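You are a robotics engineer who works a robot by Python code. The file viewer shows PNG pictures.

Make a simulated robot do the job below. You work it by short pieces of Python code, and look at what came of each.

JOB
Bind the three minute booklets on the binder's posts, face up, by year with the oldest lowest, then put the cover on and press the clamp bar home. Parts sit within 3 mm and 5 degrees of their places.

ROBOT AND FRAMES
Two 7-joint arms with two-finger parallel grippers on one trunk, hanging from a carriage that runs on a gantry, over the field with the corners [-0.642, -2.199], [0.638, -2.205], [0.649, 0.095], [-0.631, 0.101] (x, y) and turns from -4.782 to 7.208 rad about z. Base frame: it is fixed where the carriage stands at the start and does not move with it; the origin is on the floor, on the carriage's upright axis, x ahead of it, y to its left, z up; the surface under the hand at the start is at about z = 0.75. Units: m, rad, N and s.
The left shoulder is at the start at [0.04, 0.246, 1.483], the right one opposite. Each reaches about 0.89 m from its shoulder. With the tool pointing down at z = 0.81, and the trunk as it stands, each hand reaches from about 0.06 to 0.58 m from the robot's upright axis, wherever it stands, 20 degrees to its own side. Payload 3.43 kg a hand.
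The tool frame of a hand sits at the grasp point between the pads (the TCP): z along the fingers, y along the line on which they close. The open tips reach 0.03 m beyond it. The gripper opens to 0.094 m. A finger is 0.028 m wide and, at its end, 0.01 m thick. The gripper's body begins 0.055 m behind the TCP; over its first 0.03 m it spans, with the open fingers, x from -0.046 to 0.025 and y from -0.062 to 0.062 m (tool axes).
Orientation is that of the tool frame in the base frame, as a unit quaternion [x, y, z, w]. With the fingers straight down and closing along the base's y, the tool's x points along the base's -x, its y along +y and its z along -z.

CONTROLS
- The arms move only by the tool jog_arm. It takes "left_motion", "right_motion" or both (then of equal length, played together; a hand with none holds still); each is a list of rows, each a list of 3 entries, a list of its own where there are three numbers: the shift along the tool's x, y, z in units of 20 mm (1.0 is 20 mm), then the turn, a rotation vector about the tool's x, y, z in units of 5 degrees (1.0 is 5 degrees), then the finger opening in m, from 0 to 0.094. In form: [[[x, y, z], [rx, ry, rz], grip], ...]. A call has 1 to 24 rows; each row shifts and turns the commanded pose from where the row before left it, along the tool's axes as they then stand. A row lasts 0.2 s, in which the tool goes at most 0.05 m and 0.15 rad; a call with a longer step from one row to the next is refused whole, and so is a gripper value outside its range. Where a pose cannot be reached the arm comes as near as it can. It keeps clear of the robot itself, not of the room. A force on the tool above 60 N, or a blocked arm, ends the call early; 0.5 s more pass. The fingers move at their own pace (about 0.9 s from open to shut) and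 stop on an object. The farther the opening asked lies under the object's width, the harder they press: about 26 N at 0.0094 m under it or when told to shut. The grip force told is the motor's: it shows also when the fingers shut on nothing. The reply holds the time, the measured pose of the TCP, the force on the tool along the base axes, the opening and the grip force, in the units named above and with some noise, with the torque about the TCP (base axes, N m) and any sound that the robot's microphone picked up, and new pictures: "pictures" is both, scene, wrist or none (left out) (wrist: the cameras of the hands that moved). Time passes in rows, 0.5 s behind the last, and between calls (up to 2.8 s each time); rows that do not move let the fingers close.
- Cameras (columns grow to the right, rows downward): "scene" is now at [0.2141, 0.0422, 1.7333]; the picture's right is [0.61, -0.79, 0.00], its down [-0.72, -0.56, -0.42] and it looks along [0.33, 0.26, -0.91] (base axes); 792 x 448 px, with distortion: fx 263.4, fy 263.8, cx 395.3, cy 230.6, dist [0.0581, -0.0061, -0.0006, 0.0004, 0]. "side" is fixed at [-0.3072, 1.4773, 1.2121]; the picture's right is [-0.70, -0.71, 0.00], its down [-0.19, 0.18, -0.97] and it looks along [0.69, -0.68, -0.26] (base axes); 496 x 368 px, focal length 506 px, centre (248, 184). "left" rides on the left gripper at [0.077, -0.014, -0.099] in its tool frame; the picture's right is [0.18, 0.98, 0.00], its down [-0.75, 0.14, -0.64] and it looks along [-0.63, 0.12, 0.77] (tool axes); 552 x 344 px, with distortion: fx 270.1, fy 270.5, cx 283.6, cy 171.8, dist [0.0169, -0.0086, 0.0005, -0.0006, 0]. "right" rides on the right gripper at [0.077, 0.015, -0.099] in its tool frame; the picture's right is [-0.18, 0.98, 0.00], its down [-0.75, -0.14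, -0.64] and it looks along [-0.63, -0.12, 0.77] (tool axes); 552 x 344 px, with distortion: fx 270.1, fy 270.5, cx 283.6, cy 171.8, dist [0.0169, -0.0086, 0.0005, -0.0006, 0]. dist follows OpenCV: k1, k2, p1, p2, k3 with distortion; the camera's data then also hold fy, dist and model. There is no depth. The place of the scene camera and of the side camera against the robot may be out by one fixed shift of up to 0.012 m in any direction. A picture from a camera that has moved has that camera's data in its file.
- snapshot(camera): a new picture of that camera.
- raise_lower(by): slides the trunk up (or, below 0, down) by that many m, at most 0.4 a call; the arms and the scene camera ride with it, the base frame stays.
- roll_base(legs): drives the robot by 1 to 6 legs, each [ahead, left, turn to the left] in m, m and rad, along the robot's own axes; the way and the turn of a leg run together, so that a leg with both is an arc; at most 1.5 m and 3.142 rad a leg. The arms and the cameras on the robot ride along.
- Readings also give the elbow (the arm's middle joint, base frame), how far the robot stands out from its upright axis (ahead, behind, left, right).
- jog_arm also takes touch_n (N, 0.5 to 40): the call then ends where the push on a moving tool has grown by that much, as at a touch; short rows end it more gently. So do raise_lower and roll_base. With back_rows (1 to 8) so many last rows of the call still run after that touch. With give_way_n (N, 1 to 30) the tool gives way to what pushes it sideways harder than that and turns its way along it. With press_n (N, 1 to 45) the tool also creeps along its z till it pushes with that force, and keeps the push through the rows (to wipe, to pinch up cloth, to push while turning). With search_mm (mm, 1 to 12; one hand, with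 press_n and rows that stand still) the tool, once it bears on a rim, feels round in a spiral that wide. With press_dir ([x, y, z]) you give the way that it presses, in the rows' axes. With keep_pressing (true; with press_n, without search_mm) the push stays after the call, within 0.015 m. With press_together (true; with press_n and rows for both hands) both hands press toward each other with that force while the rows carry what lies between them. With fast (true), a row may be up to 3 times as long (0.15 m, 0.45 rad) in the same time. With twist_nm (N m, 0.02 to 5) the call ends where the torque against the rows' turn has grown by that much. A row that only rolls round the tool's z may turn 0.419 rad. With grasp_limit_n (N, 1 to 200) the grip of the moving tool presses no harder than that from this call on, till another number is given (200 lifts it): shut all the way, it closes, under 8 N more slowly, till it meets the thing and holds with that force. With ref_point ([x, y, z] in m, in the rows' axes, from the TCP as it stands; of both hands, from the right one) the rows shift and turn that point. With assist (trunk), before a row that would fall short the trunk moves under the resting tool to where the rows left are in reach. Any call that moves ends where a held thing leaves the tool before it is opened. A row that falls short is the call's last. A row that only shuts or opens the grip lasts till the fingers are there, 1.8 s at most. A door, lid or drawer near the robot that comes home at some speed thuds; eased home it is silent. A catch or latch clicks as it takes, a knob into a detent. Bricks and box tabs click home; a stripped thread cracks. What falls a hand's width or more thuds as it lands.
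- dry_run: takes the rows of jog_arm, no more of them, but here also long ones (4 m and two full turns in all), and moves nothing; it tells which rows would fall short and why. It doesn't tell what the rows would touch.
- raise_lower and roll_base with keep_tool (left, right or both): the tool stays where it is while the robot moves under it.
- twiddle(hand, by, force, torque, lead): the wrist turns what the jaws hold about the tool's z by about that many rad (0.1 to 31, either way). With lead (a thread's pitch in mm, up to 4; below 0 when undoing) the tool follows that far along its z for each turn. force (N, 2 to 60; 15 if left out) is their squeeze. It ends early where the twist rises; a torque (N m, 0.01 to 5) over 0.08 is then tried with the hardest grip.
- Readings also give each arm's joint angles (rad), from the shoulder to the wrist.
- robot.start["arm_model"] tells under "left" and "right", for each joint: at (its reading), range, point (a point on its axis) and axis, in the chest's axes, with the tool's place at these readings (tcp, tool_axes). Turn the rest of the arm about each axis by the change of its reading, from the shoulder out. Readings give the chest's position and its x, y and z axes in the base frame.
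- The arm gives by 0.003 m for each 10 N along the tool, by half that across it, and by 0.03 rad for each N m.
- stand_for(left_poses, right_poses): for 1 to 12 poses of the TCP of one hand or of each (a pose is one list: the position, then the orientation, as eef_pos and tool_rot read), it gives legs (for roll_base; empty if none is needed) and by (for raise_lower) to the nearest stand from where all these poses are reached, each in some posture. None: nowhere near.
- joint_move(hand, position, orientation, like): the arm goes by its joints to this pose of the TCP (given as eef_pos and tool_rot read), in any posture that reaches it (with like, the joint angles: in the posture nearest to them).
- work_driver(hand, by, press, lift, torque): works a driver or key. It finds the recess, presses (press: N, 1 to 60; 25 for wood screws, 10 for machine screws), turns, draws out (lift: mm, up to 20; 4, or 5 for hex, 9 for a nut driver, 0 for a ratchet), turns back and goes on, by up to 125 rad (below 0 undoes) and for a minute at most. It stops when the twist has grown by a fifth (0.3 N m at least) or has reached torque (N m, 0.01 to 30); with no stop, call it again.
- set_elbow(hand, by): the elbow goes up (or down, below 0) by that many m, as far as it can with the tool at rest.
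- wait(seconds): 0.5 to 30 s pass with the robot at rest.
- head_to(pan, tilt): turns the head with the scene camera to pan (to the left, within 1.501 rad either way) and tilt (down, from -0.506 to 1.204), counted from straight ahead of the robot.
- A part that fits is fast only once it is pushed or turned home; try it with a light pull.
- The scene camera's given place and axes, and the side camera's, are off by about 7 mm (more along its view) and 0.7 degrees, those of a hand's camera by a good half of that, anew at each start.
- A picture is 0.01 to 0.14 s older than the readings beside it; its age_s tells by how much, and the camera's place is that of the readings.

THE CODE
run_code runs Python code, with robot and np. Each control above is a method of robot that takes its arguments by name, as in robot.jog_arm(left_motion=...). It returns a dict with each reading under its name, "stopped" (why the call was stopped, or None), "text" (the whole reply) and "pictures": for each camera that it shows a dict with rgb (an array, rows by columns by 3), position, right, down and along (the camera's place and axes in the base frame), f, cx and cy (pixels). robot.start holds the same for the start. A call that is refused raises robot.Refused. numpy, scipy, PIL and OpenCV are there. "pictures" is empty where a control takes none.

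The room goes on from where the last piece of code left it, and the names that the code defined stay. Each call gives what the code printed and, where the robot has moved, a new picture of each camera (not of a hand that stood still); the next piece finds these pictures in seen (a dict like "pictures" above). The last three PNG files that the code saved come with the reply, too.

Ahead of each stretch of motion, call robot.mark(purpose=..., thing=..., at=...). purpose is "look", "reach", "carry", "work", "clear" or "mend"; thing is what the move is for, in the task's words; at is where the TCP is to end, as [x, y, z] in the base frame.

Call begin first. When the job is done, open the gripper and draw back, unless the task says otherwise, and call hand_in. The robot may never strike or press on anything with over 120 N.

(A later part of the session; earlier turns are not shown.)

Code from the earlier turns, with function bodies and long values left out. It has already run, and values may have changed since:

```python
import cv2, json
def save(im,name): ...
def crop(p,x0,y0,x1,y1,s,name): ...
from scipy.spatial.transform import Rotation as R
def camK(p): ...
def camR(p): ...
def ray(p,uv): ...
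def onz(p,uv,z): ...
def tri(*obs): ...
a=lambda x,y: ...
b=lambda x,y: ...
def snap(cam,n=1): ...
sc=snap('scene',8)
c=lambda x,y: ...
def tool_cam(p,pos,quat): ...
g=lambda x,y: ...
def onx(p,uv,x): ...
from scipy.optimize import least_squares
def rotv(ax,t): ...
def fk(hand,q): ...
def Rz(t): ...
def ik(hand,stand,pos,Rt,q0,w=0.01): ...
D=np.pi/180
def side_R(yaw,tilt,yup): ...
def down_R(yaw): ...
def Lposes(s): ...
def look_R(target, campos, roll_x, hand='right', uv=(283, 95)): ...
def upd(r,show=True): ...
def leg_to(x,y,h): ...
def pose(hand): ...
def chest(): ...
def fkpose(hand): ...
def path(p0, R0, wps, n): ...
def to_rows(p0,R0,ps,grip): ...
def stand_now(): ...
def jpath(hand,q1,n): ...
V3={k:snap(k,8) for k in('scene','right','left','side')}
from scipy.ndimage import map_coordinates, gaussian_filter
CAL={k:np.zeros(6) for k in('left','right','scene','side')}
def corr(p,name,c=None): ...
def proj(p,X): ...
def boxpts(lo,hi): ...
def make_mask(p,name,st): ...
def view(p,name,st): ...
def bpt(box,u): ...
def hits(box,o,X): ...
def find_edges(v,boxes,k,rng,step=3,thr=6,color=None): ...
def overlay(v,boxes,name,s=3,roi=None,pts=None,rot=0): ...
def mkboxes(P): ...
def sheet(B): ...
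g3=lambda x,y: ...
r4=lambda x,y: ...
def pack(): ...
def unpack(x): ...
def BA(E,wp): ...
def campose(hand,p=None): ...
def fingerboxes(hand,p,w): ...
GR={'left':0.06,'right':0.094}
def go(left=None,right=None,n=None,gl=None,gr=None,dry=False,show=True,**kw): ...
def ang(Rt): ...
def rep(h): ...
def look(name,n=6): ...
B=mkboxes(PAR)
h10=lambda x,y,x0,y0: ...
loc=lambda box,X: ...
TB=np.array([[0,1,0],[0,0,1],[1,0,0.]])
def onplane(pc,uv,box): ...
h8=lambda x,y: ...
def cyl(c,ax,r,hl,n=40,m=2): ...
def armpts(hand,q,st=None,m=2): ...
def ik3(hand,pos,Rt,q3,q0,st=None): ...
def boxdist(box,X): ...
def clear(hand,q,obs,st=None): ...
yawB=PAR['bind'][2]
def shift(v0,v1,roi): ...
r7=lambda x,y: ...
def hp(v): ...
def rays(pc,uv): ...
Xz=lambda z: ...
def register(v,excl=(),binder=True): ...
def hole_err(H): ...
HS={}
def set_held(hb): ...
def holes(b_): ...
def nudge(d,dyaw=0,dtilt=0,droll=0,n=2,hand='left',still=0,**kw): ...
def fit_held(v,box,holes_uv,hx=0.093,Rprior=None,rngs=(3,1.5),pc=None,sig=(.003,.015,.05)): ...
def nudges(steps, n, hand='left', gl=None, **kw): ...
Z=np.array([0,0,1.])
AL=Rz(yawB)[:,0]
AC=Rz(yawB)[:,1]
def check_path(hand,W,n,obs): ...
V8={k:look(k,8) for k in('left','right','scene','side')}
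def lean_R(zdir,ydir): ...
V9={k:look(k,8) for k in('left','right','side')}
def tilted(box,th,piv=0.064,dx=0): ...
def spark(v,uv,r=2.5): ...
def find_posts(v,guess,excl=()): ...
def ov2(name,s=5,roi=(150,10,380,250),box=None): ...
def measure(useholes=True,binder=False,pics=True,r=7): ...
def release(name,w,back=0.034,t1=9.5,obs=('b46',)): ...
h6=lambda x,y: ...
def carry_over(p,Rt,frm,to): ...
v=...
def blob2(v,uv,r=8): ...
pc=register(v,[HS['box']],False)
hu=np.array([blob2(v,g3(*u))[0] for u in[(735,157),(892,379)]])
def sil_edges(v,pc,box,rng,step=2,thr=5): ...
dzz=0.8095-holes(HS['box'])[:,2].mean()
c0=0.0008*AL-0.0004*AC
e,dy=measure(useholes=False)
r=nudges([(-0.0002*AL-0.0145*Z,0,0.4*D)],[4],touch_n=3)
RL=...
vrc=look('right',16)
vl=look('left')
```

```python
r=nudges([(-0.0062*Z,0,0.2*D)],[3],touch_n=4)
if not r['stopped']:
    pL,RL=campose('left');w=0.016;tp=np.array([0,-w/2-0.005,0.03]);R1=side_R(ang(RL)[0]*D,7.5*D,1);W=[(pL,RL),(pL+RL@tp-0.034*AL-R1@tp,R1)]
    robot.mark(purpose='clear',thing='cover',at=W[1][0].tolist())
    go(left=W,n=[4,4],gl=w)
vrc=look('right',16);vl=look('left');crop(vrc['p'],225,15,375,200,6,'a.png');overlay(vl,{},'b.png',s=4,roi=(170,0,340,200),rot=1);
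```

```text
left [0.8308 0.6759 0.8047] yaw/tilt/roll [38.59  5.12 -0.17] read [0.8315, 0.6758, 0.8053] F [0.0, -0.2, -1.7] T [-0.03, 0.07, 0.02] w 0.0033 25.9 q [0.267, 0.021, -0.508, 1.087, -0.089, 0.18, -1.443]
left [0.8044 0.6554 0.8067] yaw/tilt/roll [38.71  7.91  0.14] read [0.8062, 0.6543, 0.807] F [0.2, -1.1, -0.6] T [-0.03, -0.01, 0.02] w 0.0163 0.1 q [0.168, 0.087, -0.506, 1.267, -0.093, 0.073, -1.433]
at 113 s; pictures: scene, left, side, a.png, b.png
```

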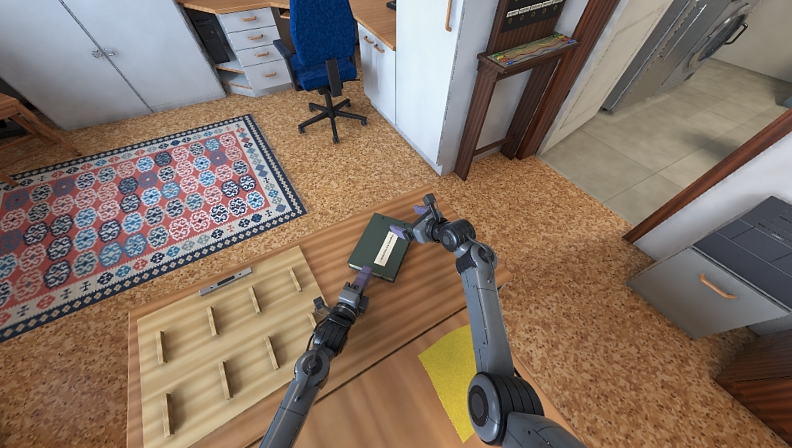

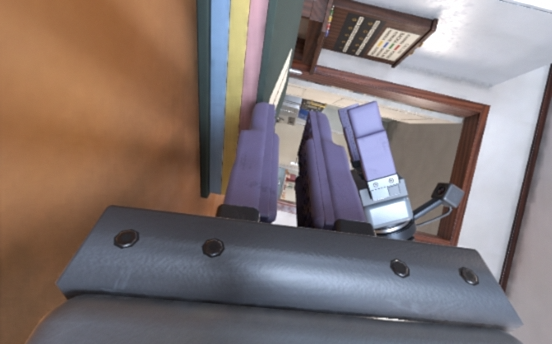

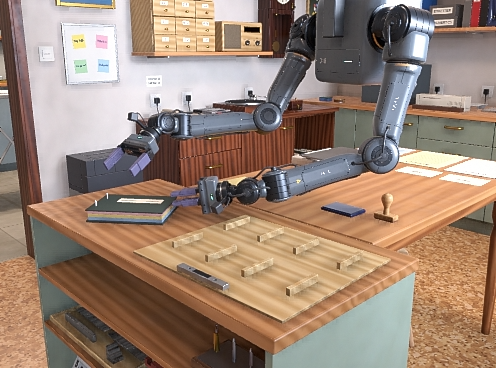

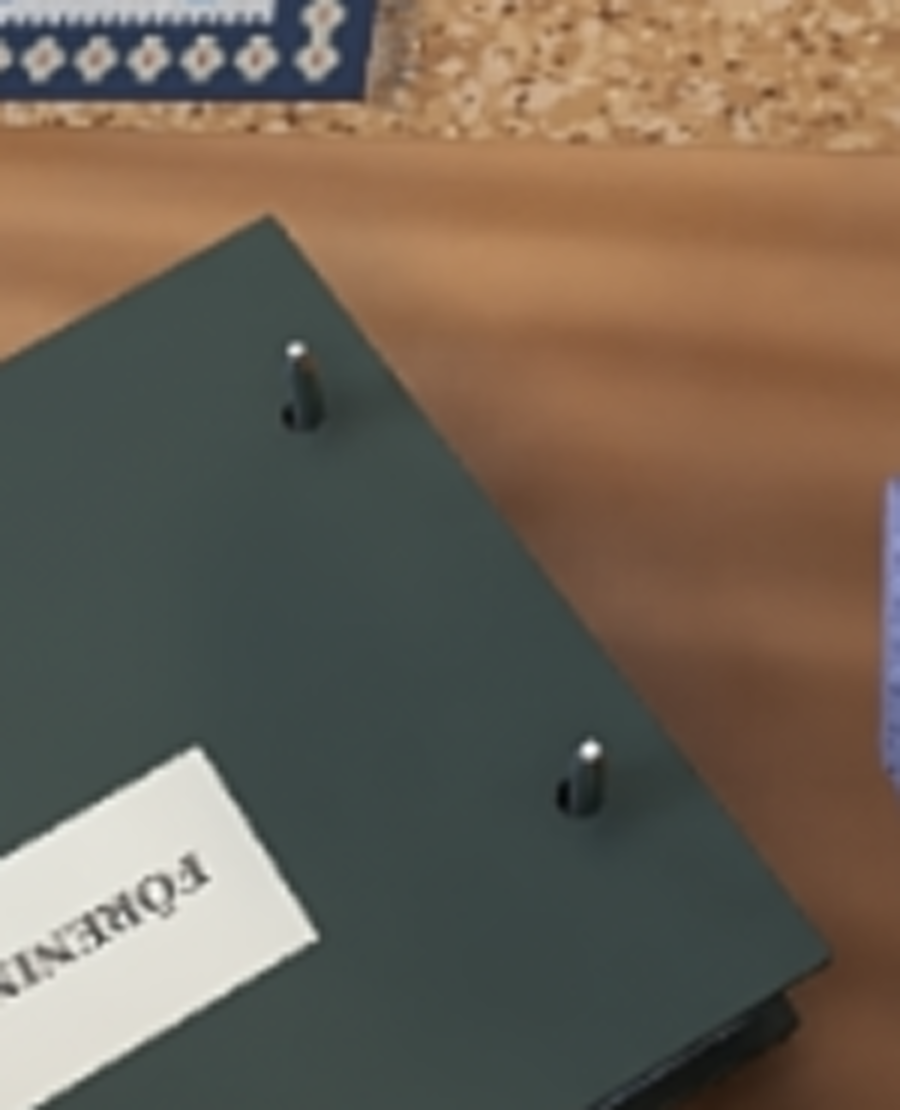

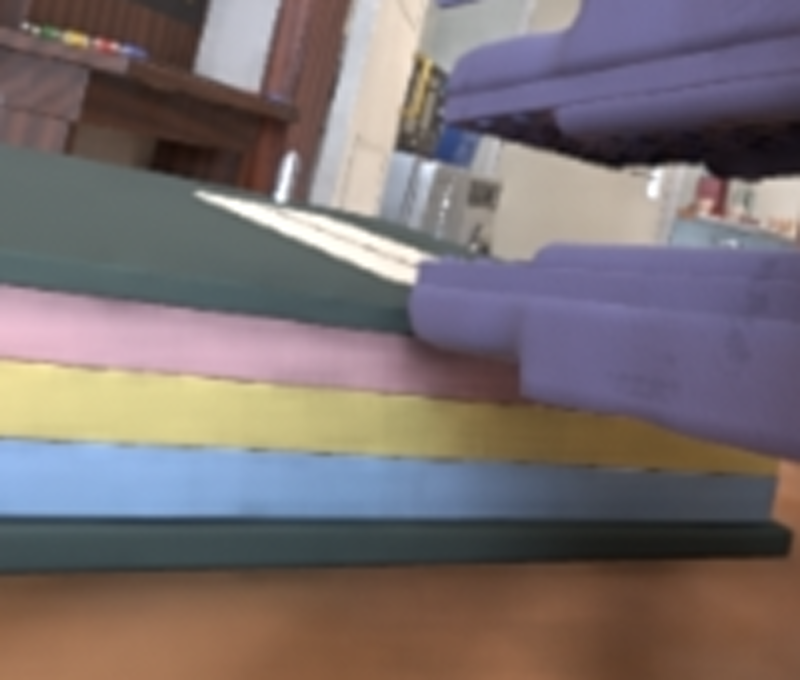

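```python
POST,pcc=find_posts(vrc,[h6(295,349),h6(590,748)])
cv_,H=fit_held(vrc,(POST.mean(0)*[1,1,0]+[0,0,0.7848]-0.093*AL,Rz(yawB),(.216,.158,.0035)),None,hx=.092,pc=pcc,sig=(.001,.001,.05));print(H)
s0=corr(sc,'scene')
for k,uv in{'shredder':(528,128),'shredder2':(574,150),'drawers':(590,146),'drawers2':(790,285),'door':(525,100)}.items(): print(k,onz(s0,uv,0.0))
print('scale',onz(s0,(560,240),0.79))
# bar from the close right-hand pictures
p3=corr(V3['right'],'right');p8=corr(V8['right']['p'],'right');p9=corr(V9['right']['p'],'right')
print('hole+',tri((p3,g3(712,168)),(p8,g3(187,142)),(p9,g3(63,149))));print('hole-',tri((p3,g3(513,167)),(p8,g3(19,143))))
print('c++',tri((p3,g3(797,151)),(p8,g3(263,124)),(p9,g3(175,85))));print('c+-',tri((p3,g3(793,190)),(p8,g3(249,160)),(p9,g3(187,161))))
print('bottom',onz(p9,g3(220,178),0.7534),onz(p9,g3(210,103),0.7534))
crop(V9['right']['p'],0,15,90,85,10,'a.png');crop(V3['right'],135,40,275,80,9,'b.png')
```

```text
reg 3633 0 [-0.0009 -0.0008  0.0012  0.0027  0.0002  0.0002] 0.72
posts [0.9665 0.8376 1.0166 0.7753] 0.08 yaw 38.84604714083409
 fit: n 269 med 0.05 bias 0.06 holes res [ 0.02  0.02 -0.02  0.  ] ang [38.9   0.13 -0.14]
[[0.966  0.8362 0.7866]
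 [1.0162 0.774  0.7868]]
shredder [2.2887 0.2184 0.    ]
shredder2 [ 2.2899 -0.1804  0.    ]
drawers [ 2.402 -0.263 -0.   ]
drawers2 [ 2.0246 -1.5987  0.    ]
door [2.5707 0.393  0.    ]
scale [ 0.9012 -0.2137  0.79  ]
hole+ (array([0.4853, 0.8815, 0.7636]), [0.00038594117861080567, 0.0018978515221999327, 0.0019651602603637562])
hole- (array([0.4078, 0.8758, 0.7669]), [0.0006487644822263249, 0.0006487644822264776])
c++ (array([0.5169, 0.8912, 0.7637]), [0.0007851135635908332, 0.002176384319779665, 0.0022460480555039253])
c+- (array([0.5182, 0.8727, 0.7642]), [0.0006848603755568805, 0.00197830049059065, 0.002043589140556349])
bottom [0.5187 0.8733 0.7534] [0.5188 0.8917 0.7534]
at 113 s; pictures: a.png, b.png
```

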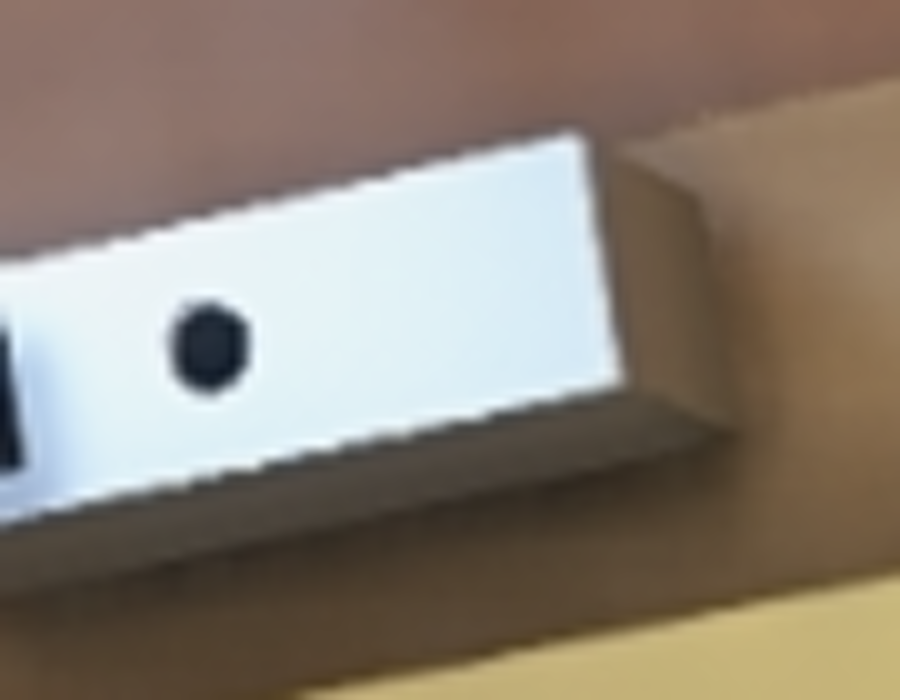

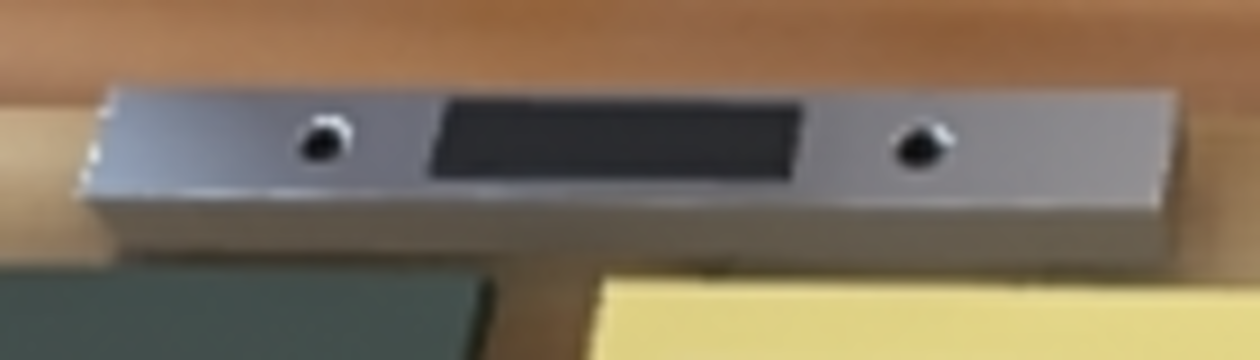

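```python
def top_R(xyaw): return lean_R((0,0,-1),Rz(xyaw)@[0,-1,0])
B['bar']=(np.array([0.4445,0.8797,0.7654]),Rz(0.036),(0.146,0.018,0.012))
Rbar=top_R(np.pi+0.036);print(Rbar)
pL,RL=campose('left');Rm_=top_R(np.pi-0.25)
Ri=RL@R.from_rotvec(R.from_matrix(RL.T@Rm_).as_rotvec()*0.15).as_matrix()
WL=[(pL-0.025*AL+0.03*Z,Ri),((0.55,0.78,0.865),Rm_)]
robot.mark(purpose='reach',thing='clamp bar',at=[0.4445,0.8797,0.786])
r=go(left=WL,n=[2,12],gl=0.045)
if r is not None and not r['stopped']:
    r=upd(robot.roll_base(legs=[leg_to(0.625,0.088,15*D)],keep_tool='left'));rep('left')
```

```text
[[-0.9994 -0.036   0.    ]
 [-0.036   0.9994  0.    ]
 [-0.      0.     -1.    ]]
left [0.5506 0.7797 0.8649] yaw/tilt/roll [-33.82  89.67  -0.31] read [0.551, 0.78, 0.8647] F [0.1, -0.5, -0.2] T [0.02, -0.01, -0.01] w 0.0453 0.0 q [0.707, 0.031, 0.237, 1.023, -0.695, -1.768, -1.011]
time_s: 124.8
left_eef_pos: [0.5523, 0.7794, 0.8641]
left_tool_rot: [0.129, 0.992, -0.001, 0.005]
left_contact_force: [-0.1, -0.5, -0.1]
left_ft_torque: [0.01, 0.02, -0.04]
left_width: 0.0453
left_gripper_force: 0.0
left_joint angles: [0.239, 0.23, 1.637, 1.724, -0.606, -2.014, -1.597]
left_elbow: [0.6402, 0.4556, 0.9521]
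right_eef_pos: [1.3557, 0.1136, 0.8868]
right_tool_rot: [0.791, 0.363, 0.462, -0.173]
right_contact_force: [0.4, 0.2, 0.2]
right_ft_torque: [0.0, 0.03, 0.01]
right_width: 0.0943
right_gripper_force: 0.0
right_joint angles: [0.503, -0.169, 0.375, 1.185, -0.628, -0.782, 2.8]
right_elbow: [0.8924, -0.0501, 0.982]
trunk travel left (down, up): [-0.417, 0.364]
robot x, y, heading: [0.6223, 0.0824, 0.262]
stands out: [0.774, 0.094, 0.743, 0.326]
chest position: [0.6213, 0.0847, 1.2636]
chest axes: [[0.9664, 0.257, 0.0], [-0.257, 0.9664, -0.0003], [-0.0001, 0.0003, 1.0]]
head pan, tilt: [-0.199, 0.949]
left [0.5528 0.78   0.8634] yaw/tilt/roll [-21.53  89.48  -0.52] read [0.5523, 0.7794, 0.8641] F [-0.1, -0.5, -0.1] T [0.01, 0.02, -0.04] w 0.0453 0.0 q [0.239, 0.23, 1.637, 1.724, -0.606, -2.014, -1.597]
at 125 s; pictures: scene, right, left, side
```

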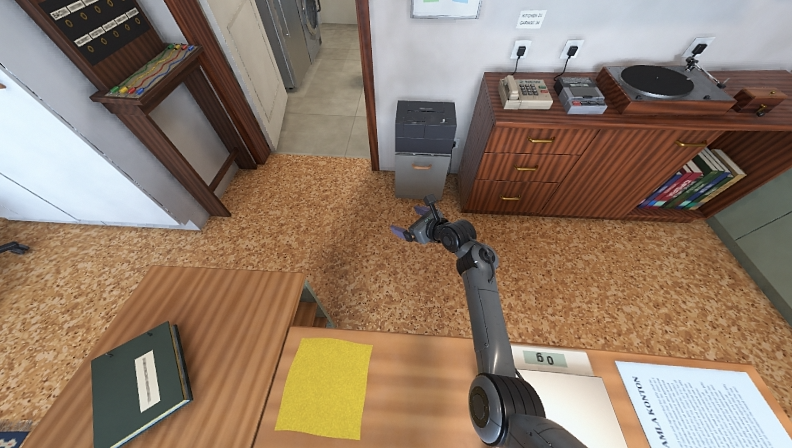

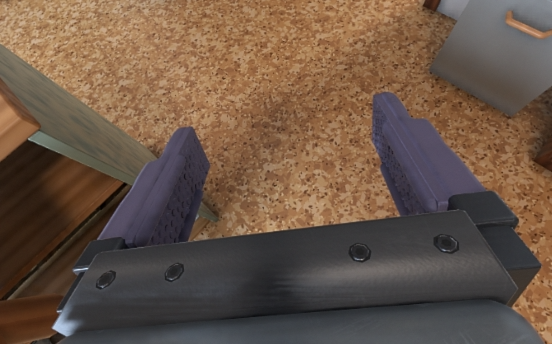

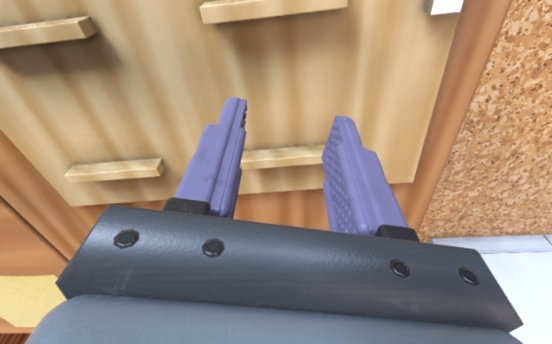

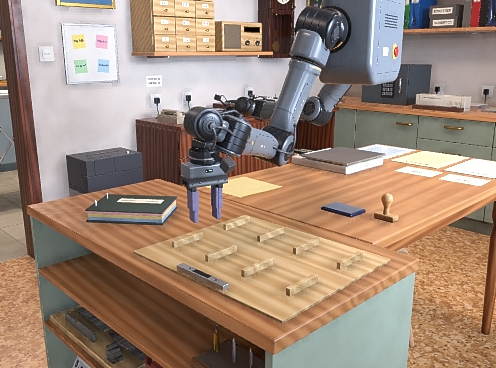

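```python
r=go(left=[((0.4445,0.8797,0.808),Rbar)],n=[7])
vb=look('left',10);HB=lambda b_:b_[0]+np.array([[.04,0,0],[-.04,0,0]])@b_[1].T
overlay(vb,{'bar':B['bar']},'a.png',s=5,roi=(170,0,400,230),pts=HB(B['bar']));
```

```text
left [0.4444 0.8786 0.8084] yaw/tilt/roll [-107.8    89.69    0.11] read [0.4459, 0.8773, 0.8079] F [-0.1, 0.3, 0.1] T [0.0, 0.01, -0.01] w 0.0453 0.1 q [-0.017, 0.574, 1.676, 1.087, -0.44, -1.67, -1.445]
at 127 s; pictures: scene, left, side, a.png
```

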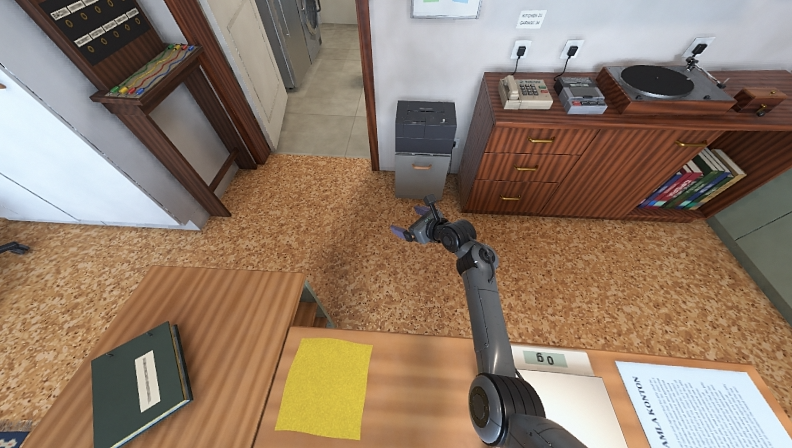

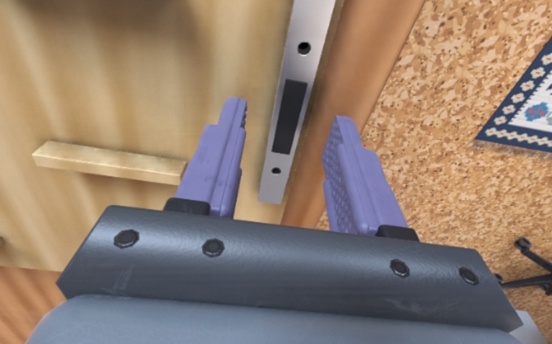

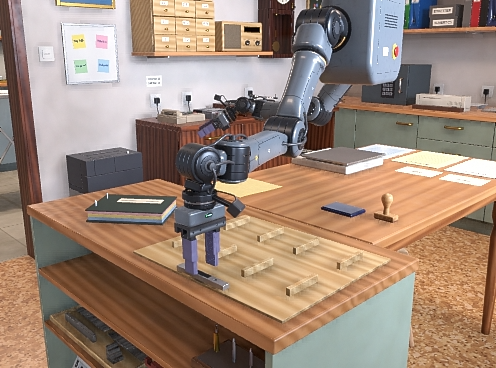

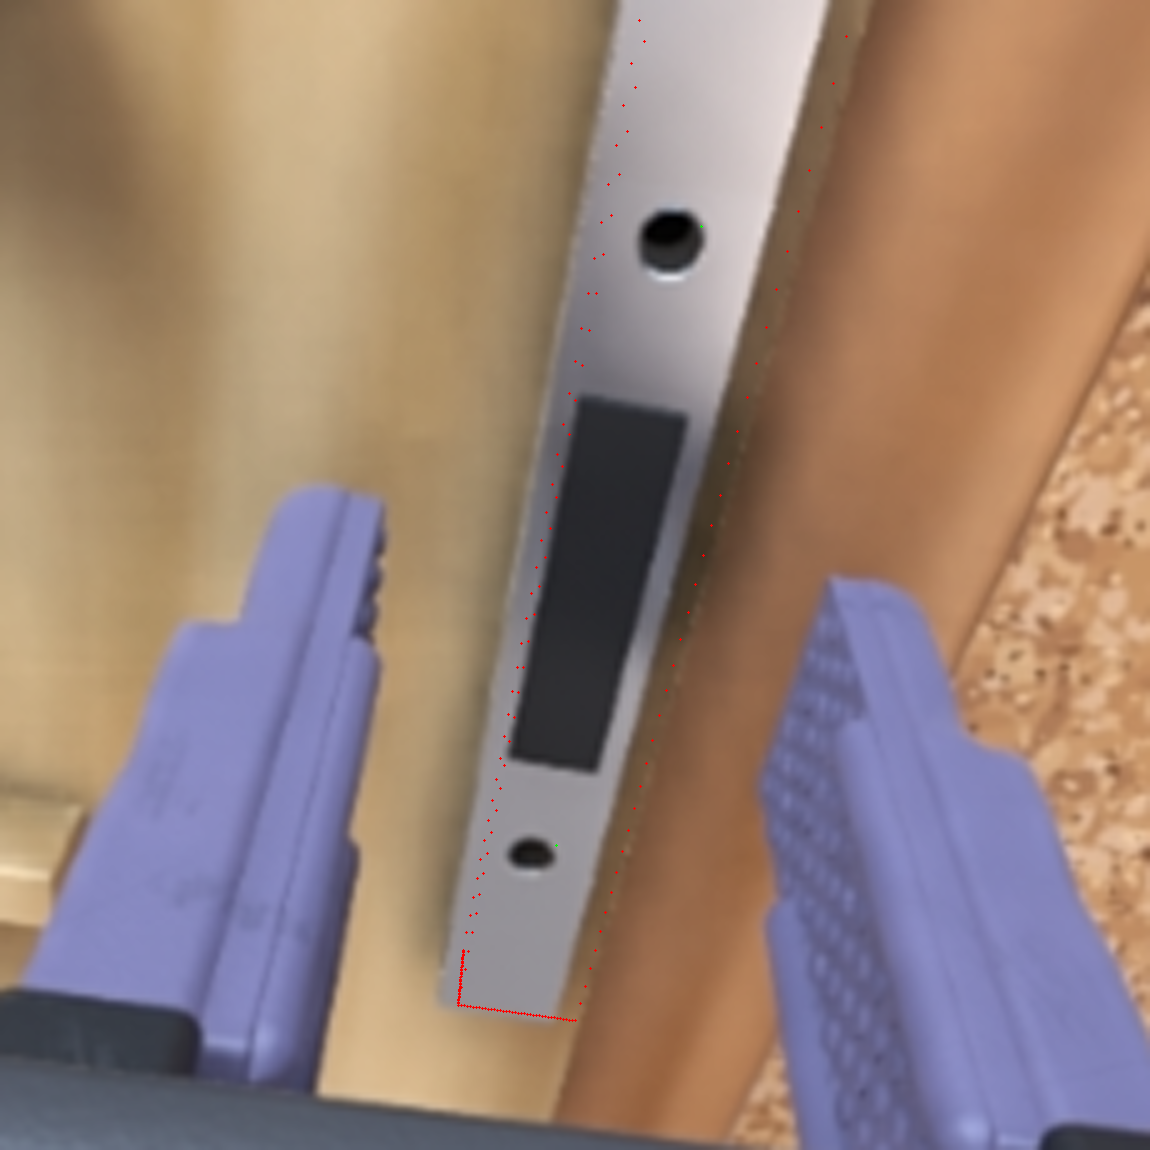

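```python
h5=lambda x,y:(170+(x+.5)/5-.5,(y+.5)/5-.5)
pL,RL=campose('left',vb['p']);TC=tool_cam(corr(vb['p'],'left'),pL,R.from_matrix(RL).as_quat());print(TC['position'])
for uv in[h5(382,497),h5(830,576),h5(762,790),g(592,94),g(1140,191),g(1085,307)]: print(onz(TC,uv,0.03))
def blobd(v,uv,r=10):
    g_=v['p']['rgb'].astype(float).mean(2);uv=np.array(uv,float)
    for it in range(4):
        t=np.arange(-r,r+.01,.2);X,Y=np.meshgrid(uv[0]+t,uv[1]+t);I=map_coordinates(g_,[Y,X],order=3,mode='nearest');rr=np.hypot(X-uv[0],Y-uv[1])
        bg=np.median(I[(rr>r-1.5)&(rr<r)]);m=((I<0.68*bg)&(rr<r-1)).astype(np.uint8);cv2.fillConvexPoly(m,cv2.convexHull(cv2.findNonZero(m)),1);m=m>0;uv=np.array([X[m].mean(),Y[m].mean()])
    return uv,np.c_[X[m],Y[m]]
b1=blobd(vb,h5(671,241));b2=blobd(vb,h5(531,854),8)
for z in(0.041,0.043,0.045):
    X=[onz(TC,u[0],z) for u in(b1,b2)];print(z,X,np.linalg.norm(X[0]-X[1]))
print('dia',[4*np.array([onz(TC,u,.043) for u in bb[1][::7]]).std(0) for bb in(b1,b2)])
print([onz(TC,h5(*u),.043) for u in[(618,3),(827,3),(440,1003),(552,1021),(579,395),(688,414),(508,758),(598,774)]])
```

```text
[ 0.0737 -0.0186 -0.1002]
[ 0.0117 -0.0262  0.03  ]
[0.0117 0.0216 0.03  ]
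[-0.017   0.0223  0.03  ]
[ 0.0113 -0.0506  0.03  ]
[0.0112 0.0467 0.03  ]
[-0.0157  0.0467  0.03  ]
0.041 [array([ 0.0383, -0.0017,  0.041 ]), array([-0.0407, -0.002 ,  0.041 ])] 0.07907205837155343
0.043 [array([ 0.0378, -0.0015,  0.043 ]), array([-0.0423, -0.0017,  0.043 ])] 0.08019218144120344
0.045 [array([ 0.0373, -0.0012,  0.045 ]), array([-0.044 , -0.0015,  0.045 ])] 0.08131230451085342
dia [array([0.006 , 0.0067, 0.    ]), array([0.0057, 0.0064, 0.    ])]
[array([ 0.0565, -0.0107,  0.043 ]), array([0.06  , 0.0078, 0.043 ]), array([-0.0735, -0.0103,  0.043 ]), array([-0.0742,  0.007 ,  0.043 ]), array([ 0.021 , -0.0074,  0.043 ]), array([0.0212, 0.0046, 0.043 ]), array([-0.0272, -0.0073,  0.043 ]), array([-0.0275,  0.0046,  0.043 ])]
at 127 s; pictures: none, as the robot has not moved
```

```python
pL,RL=campose('left')
r=go(left=[(pL+[0,0.0004,-0.0212],Rbar)],n=[3])
r=upd(robot.jog_arm(left_motion=[[[0,0,0],[0,0,0],0.0]]*2),False);GR['left']=0;rep('left')
vg=look('left',10);overlay(vg,{},'a.png',s=5,roi=(190,0,380,230));
```

```text
left [0.4444 0.8809 0.7885] yaw/tilt/roll [116.75  89.69   0.13] read [0.4454, 0.8798, 0.7869] F [-0.4, 0.3, -0.8] T [0.01, 0.05, 0.01] w 0.0453 0.1 q [-0.037, 0.574, 1.66, 1.028, -0.428, -1.599, -1.442]
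left [0.4442 0.8809 0.7883] yaw/tilt/roll [113.76  89.68   0.12] read [0.4454, 0.8798, 0.7867] F [-0.6, 0.5, 0.3] T [0.03, -0.04, 0.01] w 0.0169 26.1 q [-0.037, 0.574, 1.66, 1.028, -0.428, -1.599, -1.442]
at 129 s; pictures: scene, left, side, a.png
```

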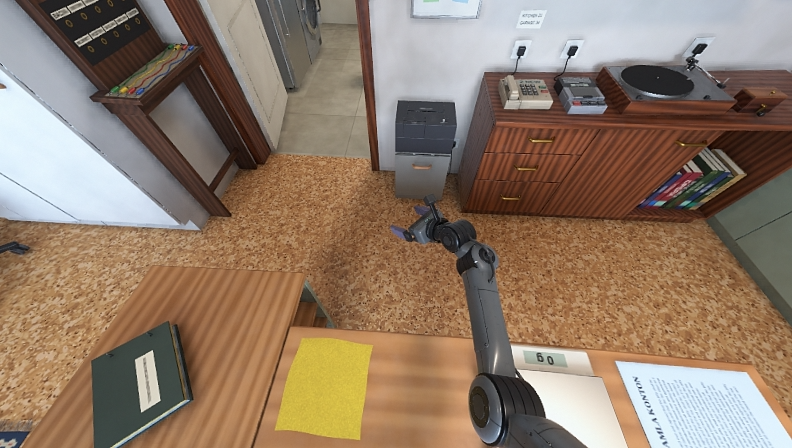

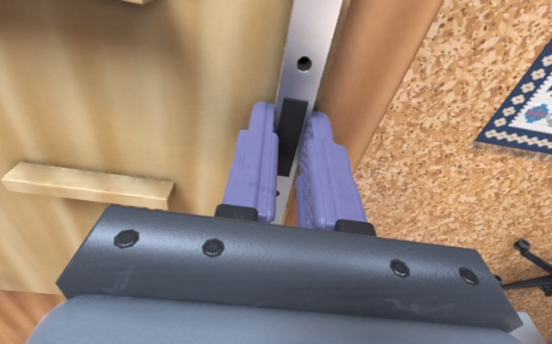

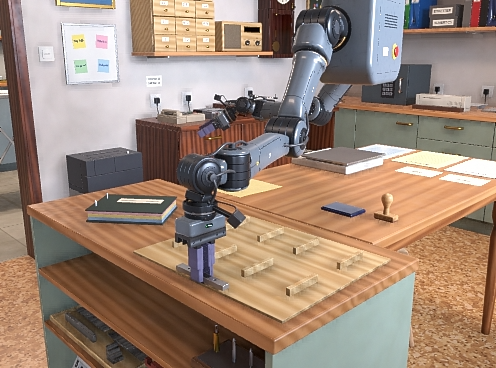

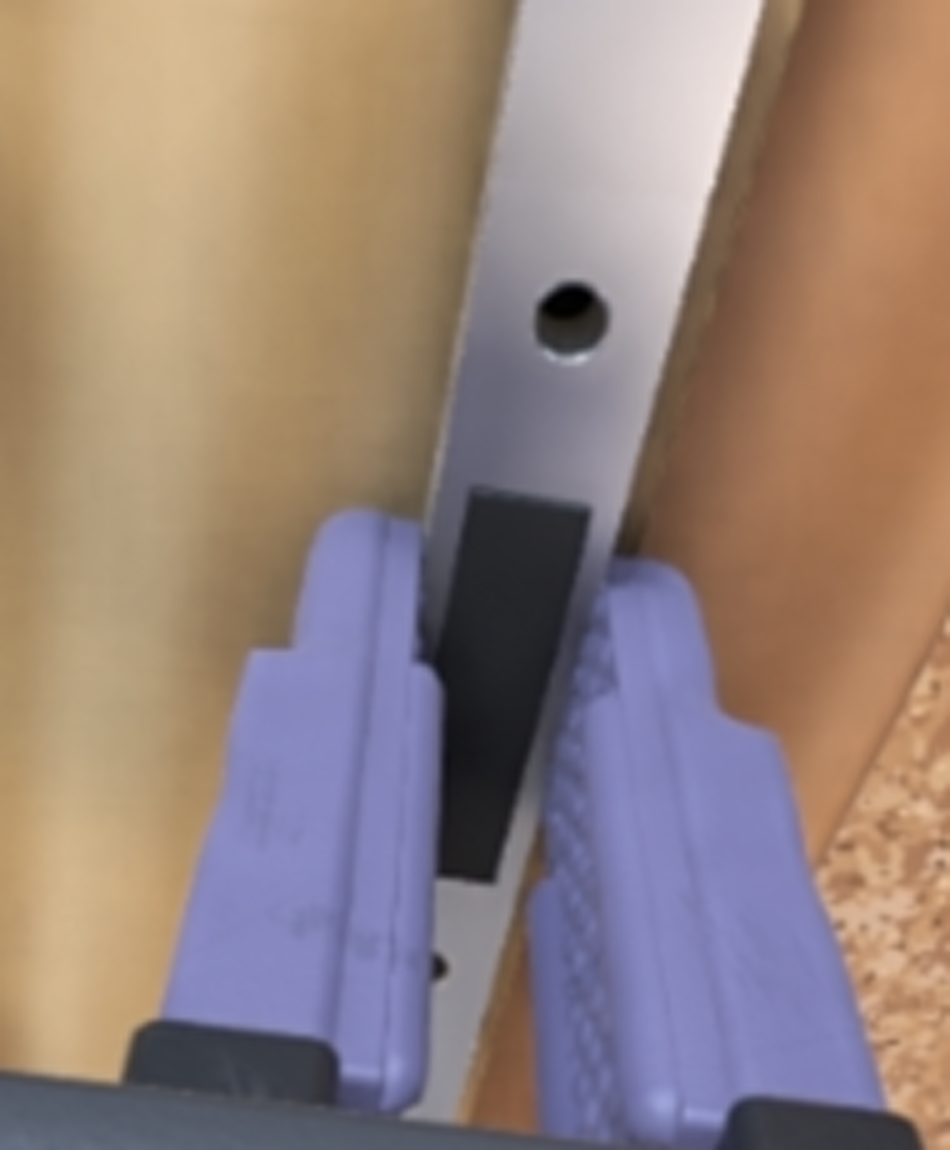

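```python
yawB=38.8*D;AL=Rz(yawB)[:,0];AC=Rz(yawB)[:,1]
Rpl=top_R(yawB+np.pi/2);pc_=POST.mean(0)*[1,1,0];pL,RL=campose('left')
robot.mark(purpose='carry',thing='clamp bar',at=(pc_+0.8195*Z).tolist())
r=go(left=[(pL+[0.005,0,0.045],RL),(pc_-0.05*AL+0.015*AC+0.85*Z,Rpl),(pc_-0.015*AL+0.842*Z,Rpl)],n=[2,13,3])
vp=look('left',12);overlay(vp,{},'a.png',s=5,roi=(190,0,450,230),pts=POST);
```

```text
left [0.9812 0.7988 0.8435] yaw/tilt/roll [-49.94  89.82  -0.18] read [0.9801, 0.7972, 0.8433] F [-0.5, 0.4, -0.9] T [0.0, -0.01, -0.01] w 0.0169 26.3 q [0.616, 0.414, 0.593, 0.932, -0.539, -1.67, -1.319]
at 133 s; pictures: scene, left, side, a.png
```

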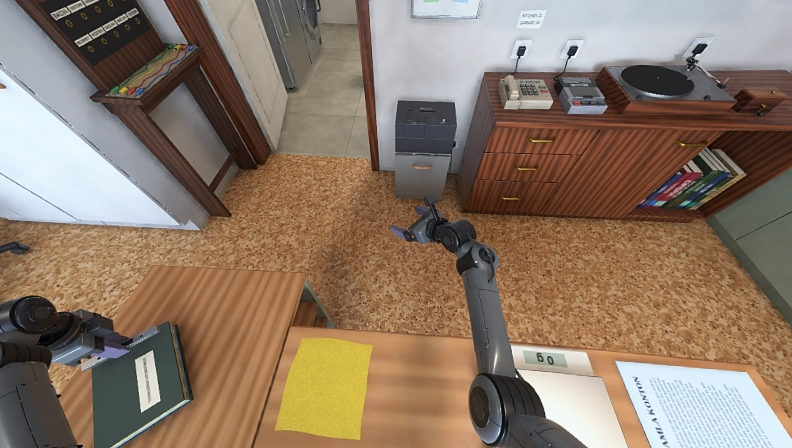

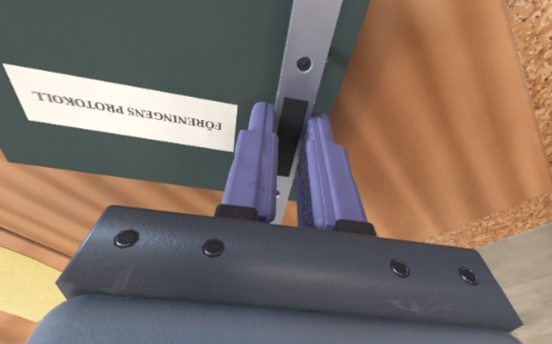

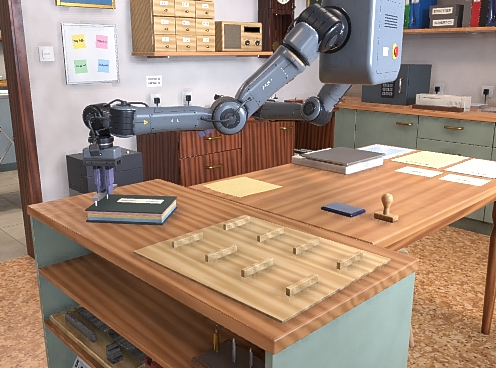

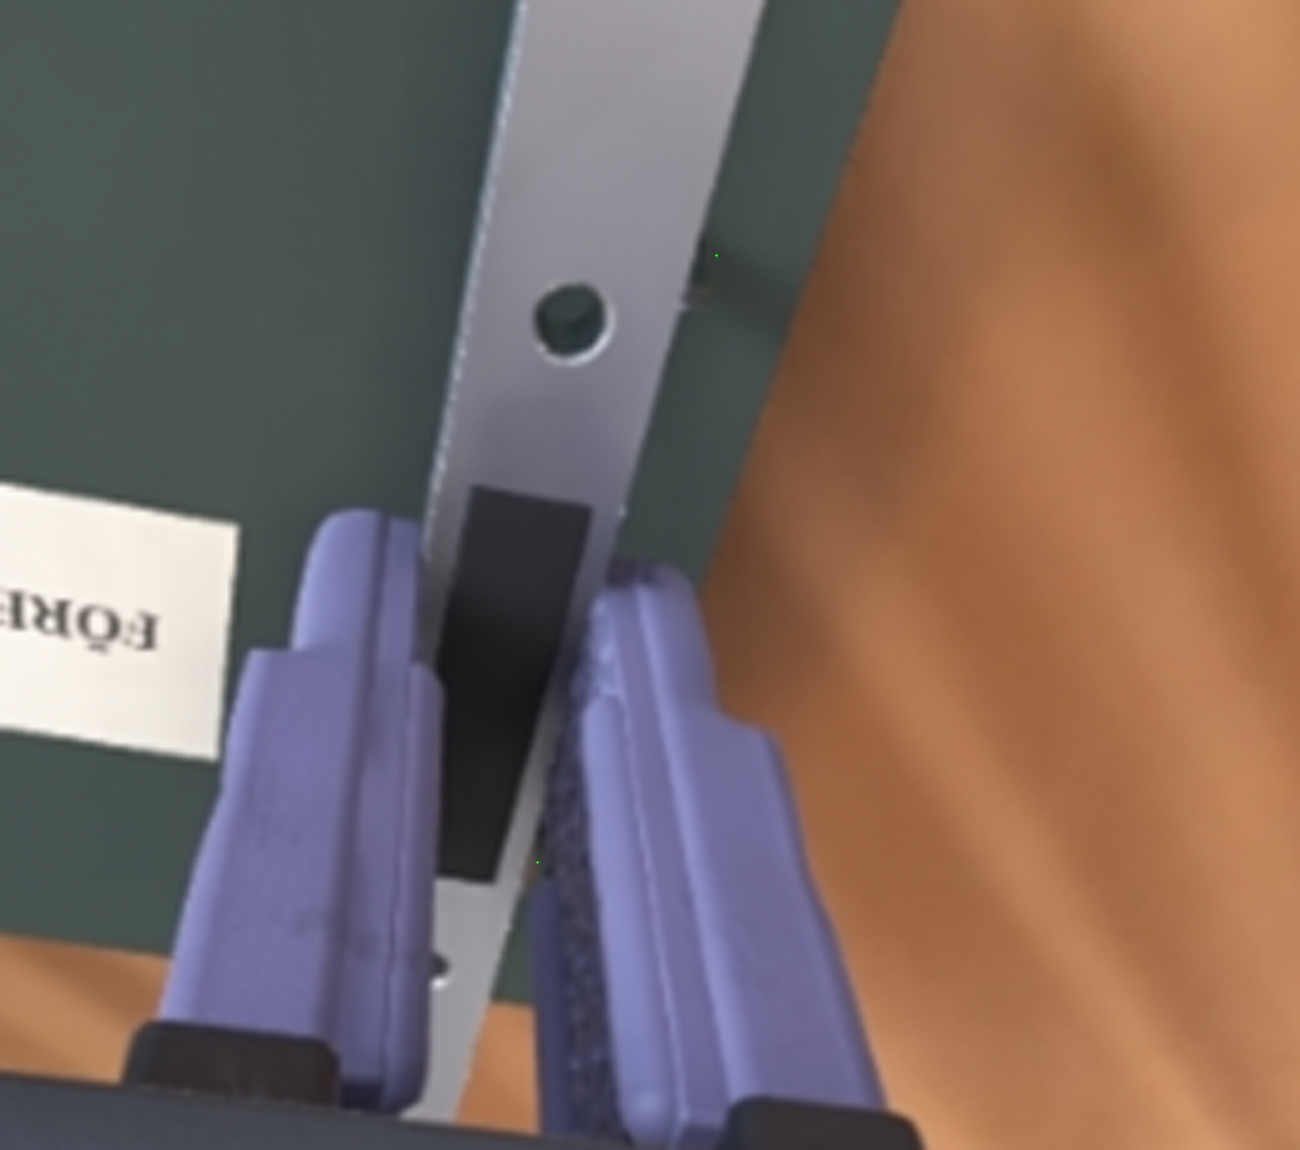

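```python
ZC=0.7853
def covboxes(x):
    Rm=Rz(x[2]);c_=np.array([x[0],x[1],ZC]);return {'cov':(c_,Rm,(x[3],x[4],0.004)),'lab':(c_+Rm@[x[5],x[6],0.0002],Rm,(x[7],x[8],0.0002))}
pcl=corr(vp['p'],'left');h5=lambda x,y:(190+(x+.5)/5-.5,(y+.5)/5-.5)
c1,c2=[(onz(pcc,h6(*u),ZC)-cv_[0])@cv_[1] for u in[(198,744),(321,938)]];print(c1,c2)
LU=np.array([h5(240,524),h5(218,761),(2.5,63.5),(28.5,121)]);Lw=np.array([(onz(pcl,u,ZC)-cv_[0])@cv_[1] for u in LU]);print(Lw)
Ll=Lw[0,0]-Lw[2,0]
XC=np.array([cv_[0][0],cv_[0][1]+.0008,38.85*D,.216,.158,(c1[0]+c2[0])/2-Ll/2,(c1[1]+c2[1])/2,Ll,c1[1]-c2[1]])
def edges_all(v,pc,bx,rng): return [(k,sil_edges(v,pc,b_,rng)) for k,b_ in bx.items()]
def eres(pc,bx,E): return np.concatenate([((proj(pc,bpt(bx[k],e[0]))-e[1])*e[2]).sum(1) for k,e in E])
for rng in(4,2,1.5):
    E=edges_all(vrc,pcc,covboxes(XC),rng);s=least_squares(lambda x:eres(pcc,covboxes(x),E),XC,loss='soft_l1',f_scale=.3,x_scale=.001);XC=s.x
print(XC,np.median(np.abs(s.fun)),[len(e[0]) for k,e in E]);CB=covboxes(XC);print('posts on cover',(POST-CB['cov'][0])@CB['cov'][1])
def loc_left(v,x0=None):
    v['mask']=v['mask'].copy();cv2.fillPoly(v['mask'],[np.array([(287,0),(349,0),(287,228),(255,228)],np.int32)],1)
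    pc=corr(v['p'],'left');x=np.zeros(6) if x0 is None else x0.copy();pr=lambda x:x/np.r_[[.005]*3,[.005]*3]
    if x0 is None:
        Xl=bpt(CB['lab'],[[1,1,1],[1,-1,1],[-1,1,1],[-1,-1,1]]);x=least_squares(lambda x:np.r_[(proj(corr(pc,'left',x),Xl)-LU).ravel(),pr(x)],x,x_scale=.001).x
    for rng in(5,2.5,1.5):
        E=edges_all(v,corr(pc,'left',x),CB,rng);s=least_squares(lambda x:np.r_[eres(corr(pc,'left',x),CB,E),pr(x)],x,loss='soft_l1',f_scale=.3,x_scale=.001);x=s.x
    print(' loc',x,np.median(np.abs(s.fun)).round(2),len(s.fun));return corr(pc,'left',x),x
pcl2,XL=loc_left(vp)
# the bar in the tool-fixed camera frame
b1=blobd(vg,h5(571,320),12)
for z in(0.021,0.0225,0.024):
    print(z,onz(TC,b1[0],z),onz(TC,h5(426,967),z),[onz(TC,h5(*u),z)[:2] for u in[(521,3),(765,3),(471,488),(590,506),(496,882),(463,1110)]])
def ovl(v,pc,pts,name,**kw):
    vv=dict(v);vv['p']=pc;vv['name']='none';CAL['none']=np.zeros(6);overlay(vv,CB,name,pts=pts,**kw);del CAL['none']
ring=lambda c_,r:c_+r*np.array([[np.cos(t),np.sin(t),0] for t in np.linspace(0,6.28,16)])
ovl(vp,pcl2,np.vstack([POST,ring(POST[0]-0.004*Z,.0025),ring(POST[1]-0.004*Z,.0025)]),'a.png',s=7,roi=(215,10,385,215))
```

```text
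[ 0.0498 -0.0002 -0.0015] [ 0.0498 -0.037  -0.0016]
[[ 0.0477 -0.0053 -0.0015]
 [ 0.0476 -0.0425 -0.0016]
 [-0.0849 -0.0056 -0.0018]
 [-0.085  -0.043  -0.0019]]
[ 0.9186  0.7478  0.6773  0.2179  0.1589 -0.8662 -0.0193  1.8326  0.0363] 0.04006324628332399 [263, 51]
posts on cover [[ 0.0935  0.04    0.0162]
 [ 0.0936 -0.04    0.0162]]
 loc [ 0.0034 -0.0085 -0.0013 -0.0245 -0.0023 -0.0043] 0.11 207
0.021 [ 0.0372 -0.0025  0.021 ] [-0.0426 -0.0018  0.021 ] [array([ 0.0591, -0.0117]), array([0.0626, 0.0066]), array([ 0.0202, -0.0081]), array([0.0206, 0.0034]), array([-0.0274,  0.004 ]), array([-0.0685,  0.0077])]
0.0225 [ 0.0367 -0.0023  0.0225] [-0.044  -0.0016  0.0225] [array([ 0.059 , -0.0116]), array([0.0625, 0.0069]), array([ 0.0196, -0.008 ]), array([0.0199, 0.0037]), array([-0.0286,  0.0042]), array([-0.0702,  0.008 ])]
0.024 [ 0.0363 -0.0021  0.024 ] [-0.0455 -0.0014  0.024 ] [array([ 0.0588, -0.0115]), array([0.0623, 0.0072]), array([ 0.0189, -0.0079]), array([0.0193, 0.0039]), array([-0.0299,  0.0045]), array([-0.072 ,  0.0083])]
at 133 s; pictures: a.png
```

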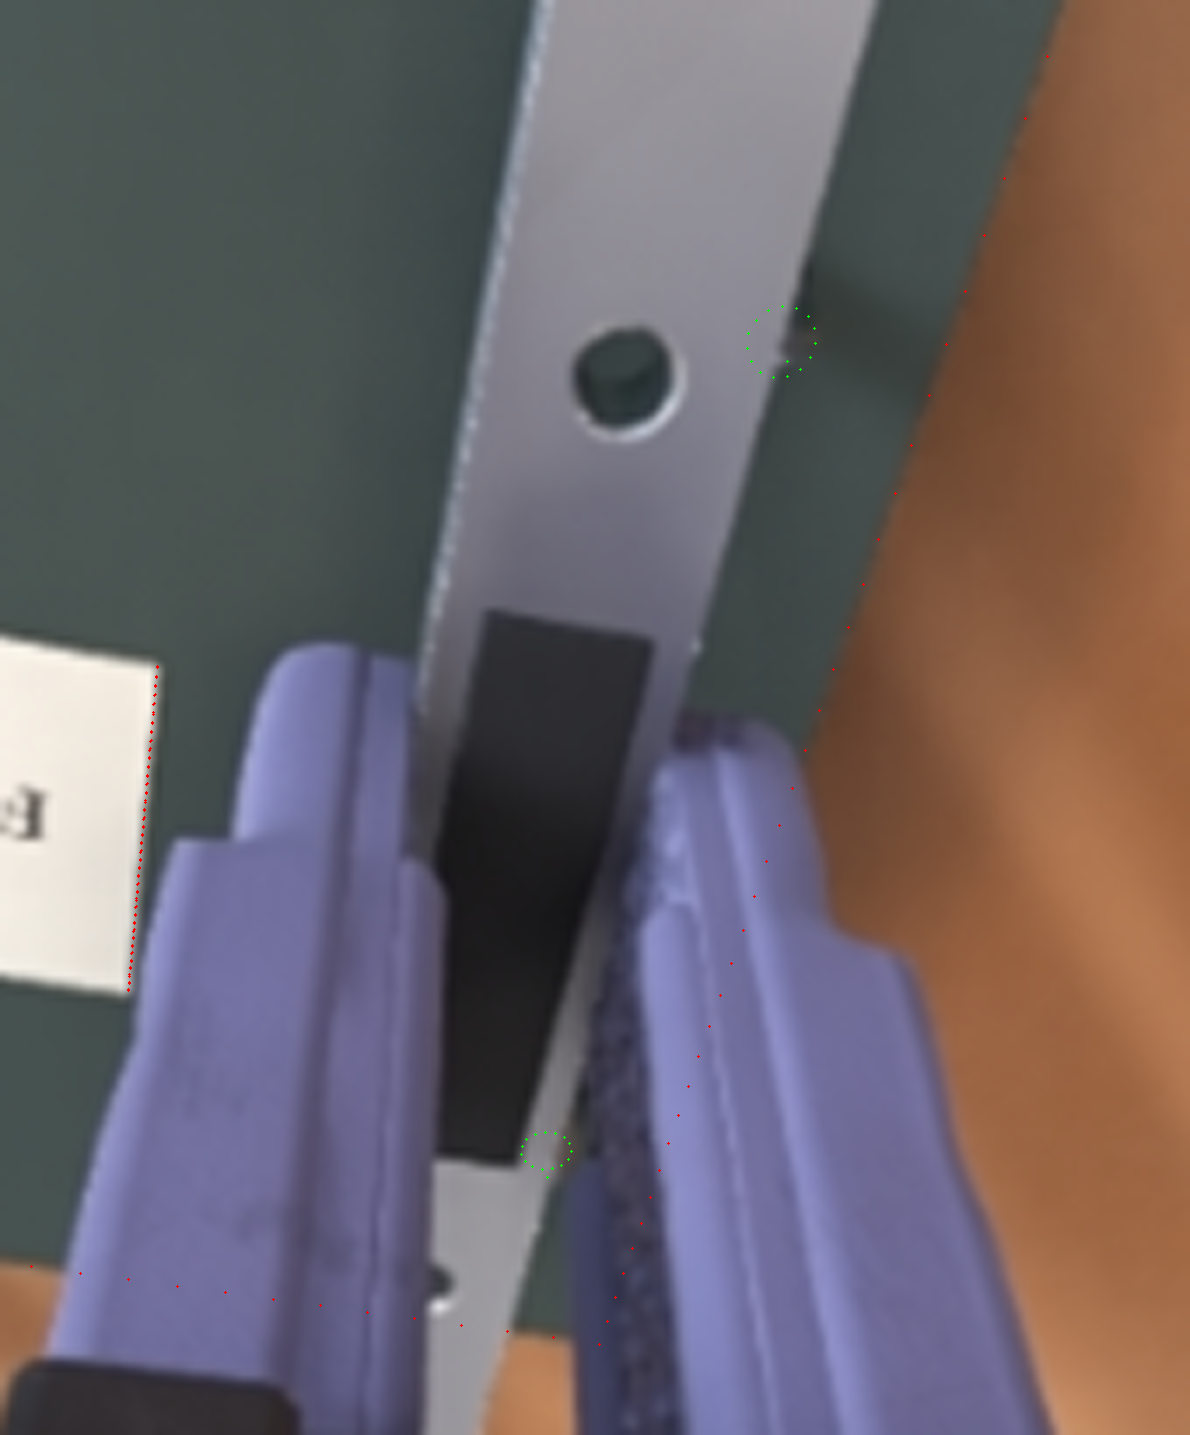

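```python
XC=np.array([0.9186,0.7478,0.6773,.2179,.1589,0.05-0.1325/2,-0.0193,0.1325,0.0363])
for rng in(2,1.5):
    E=edges_all(vrc,pcc,covboxes(XC),rng);s=least_squares(lambda x:np.r_[eres(pcc,covboxes(x),E),(x[7]-.1325)*1e4],XC,loss='soft_l1',f_scale=.3,x_scale=.001);XC=s.x
print(XC,np.median(np.abs(s.fun)),[len(e[0]) for k,e in E]);CB=covboxes(XC)
pcl2,XL=loc_left(vp)
ZB=0.0215;h1=onz(TC,h5(572.5,321),ZB);dirb=np.array([-1,0.009,0]);HT=np.array([h1,h1+0.08*dirb]);print(HT)
HCAM=(HT+[0,0,0.012]-TC['position'])@camR(TC)   # lower mouths of the bar's holes in the camera frame
def bar_err(pc):
    Hw=pc['position']+HCAM@camR(pc).T;e,dy=hole_err(Hw);print(' bar holes to posts along/across/z (mm)',(e@Rz(yawB)*1e3).round(2),'dyaw',round(dy/D,2),'z',Hw[:,2]);return e,dy
e,dy=bar_err(pcl2)
ovl(vp,pcl2,np.vstack([POST,ring(POST[0]-0.004*Z,.0025),ring(POST[1]-0.004*Z,.0025)]),'a.png',s=4,roi=(0,0,400,215))
```

```text
[ 0.9186  0.7478  0.6773  0.2179  0.1589 -0.0162 -0.0193  0.1325  0.0363] 0.03768629406487944 [263, 81]
 loc [ 0.0047 -0.007  -0.0013 -0.0155 -0.0114 -0.0047] 0.17 416
[[ 0.0369 -0.0022  0.0215]
 [-0.0431 -0.0015  0.0215]]
 bar holes to posts along/across/z (mm) [12.74 -1.83 -6.26] dyaw -0.49 z [0.8069 0.8086]
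at 133 s; pictures: a.png
```

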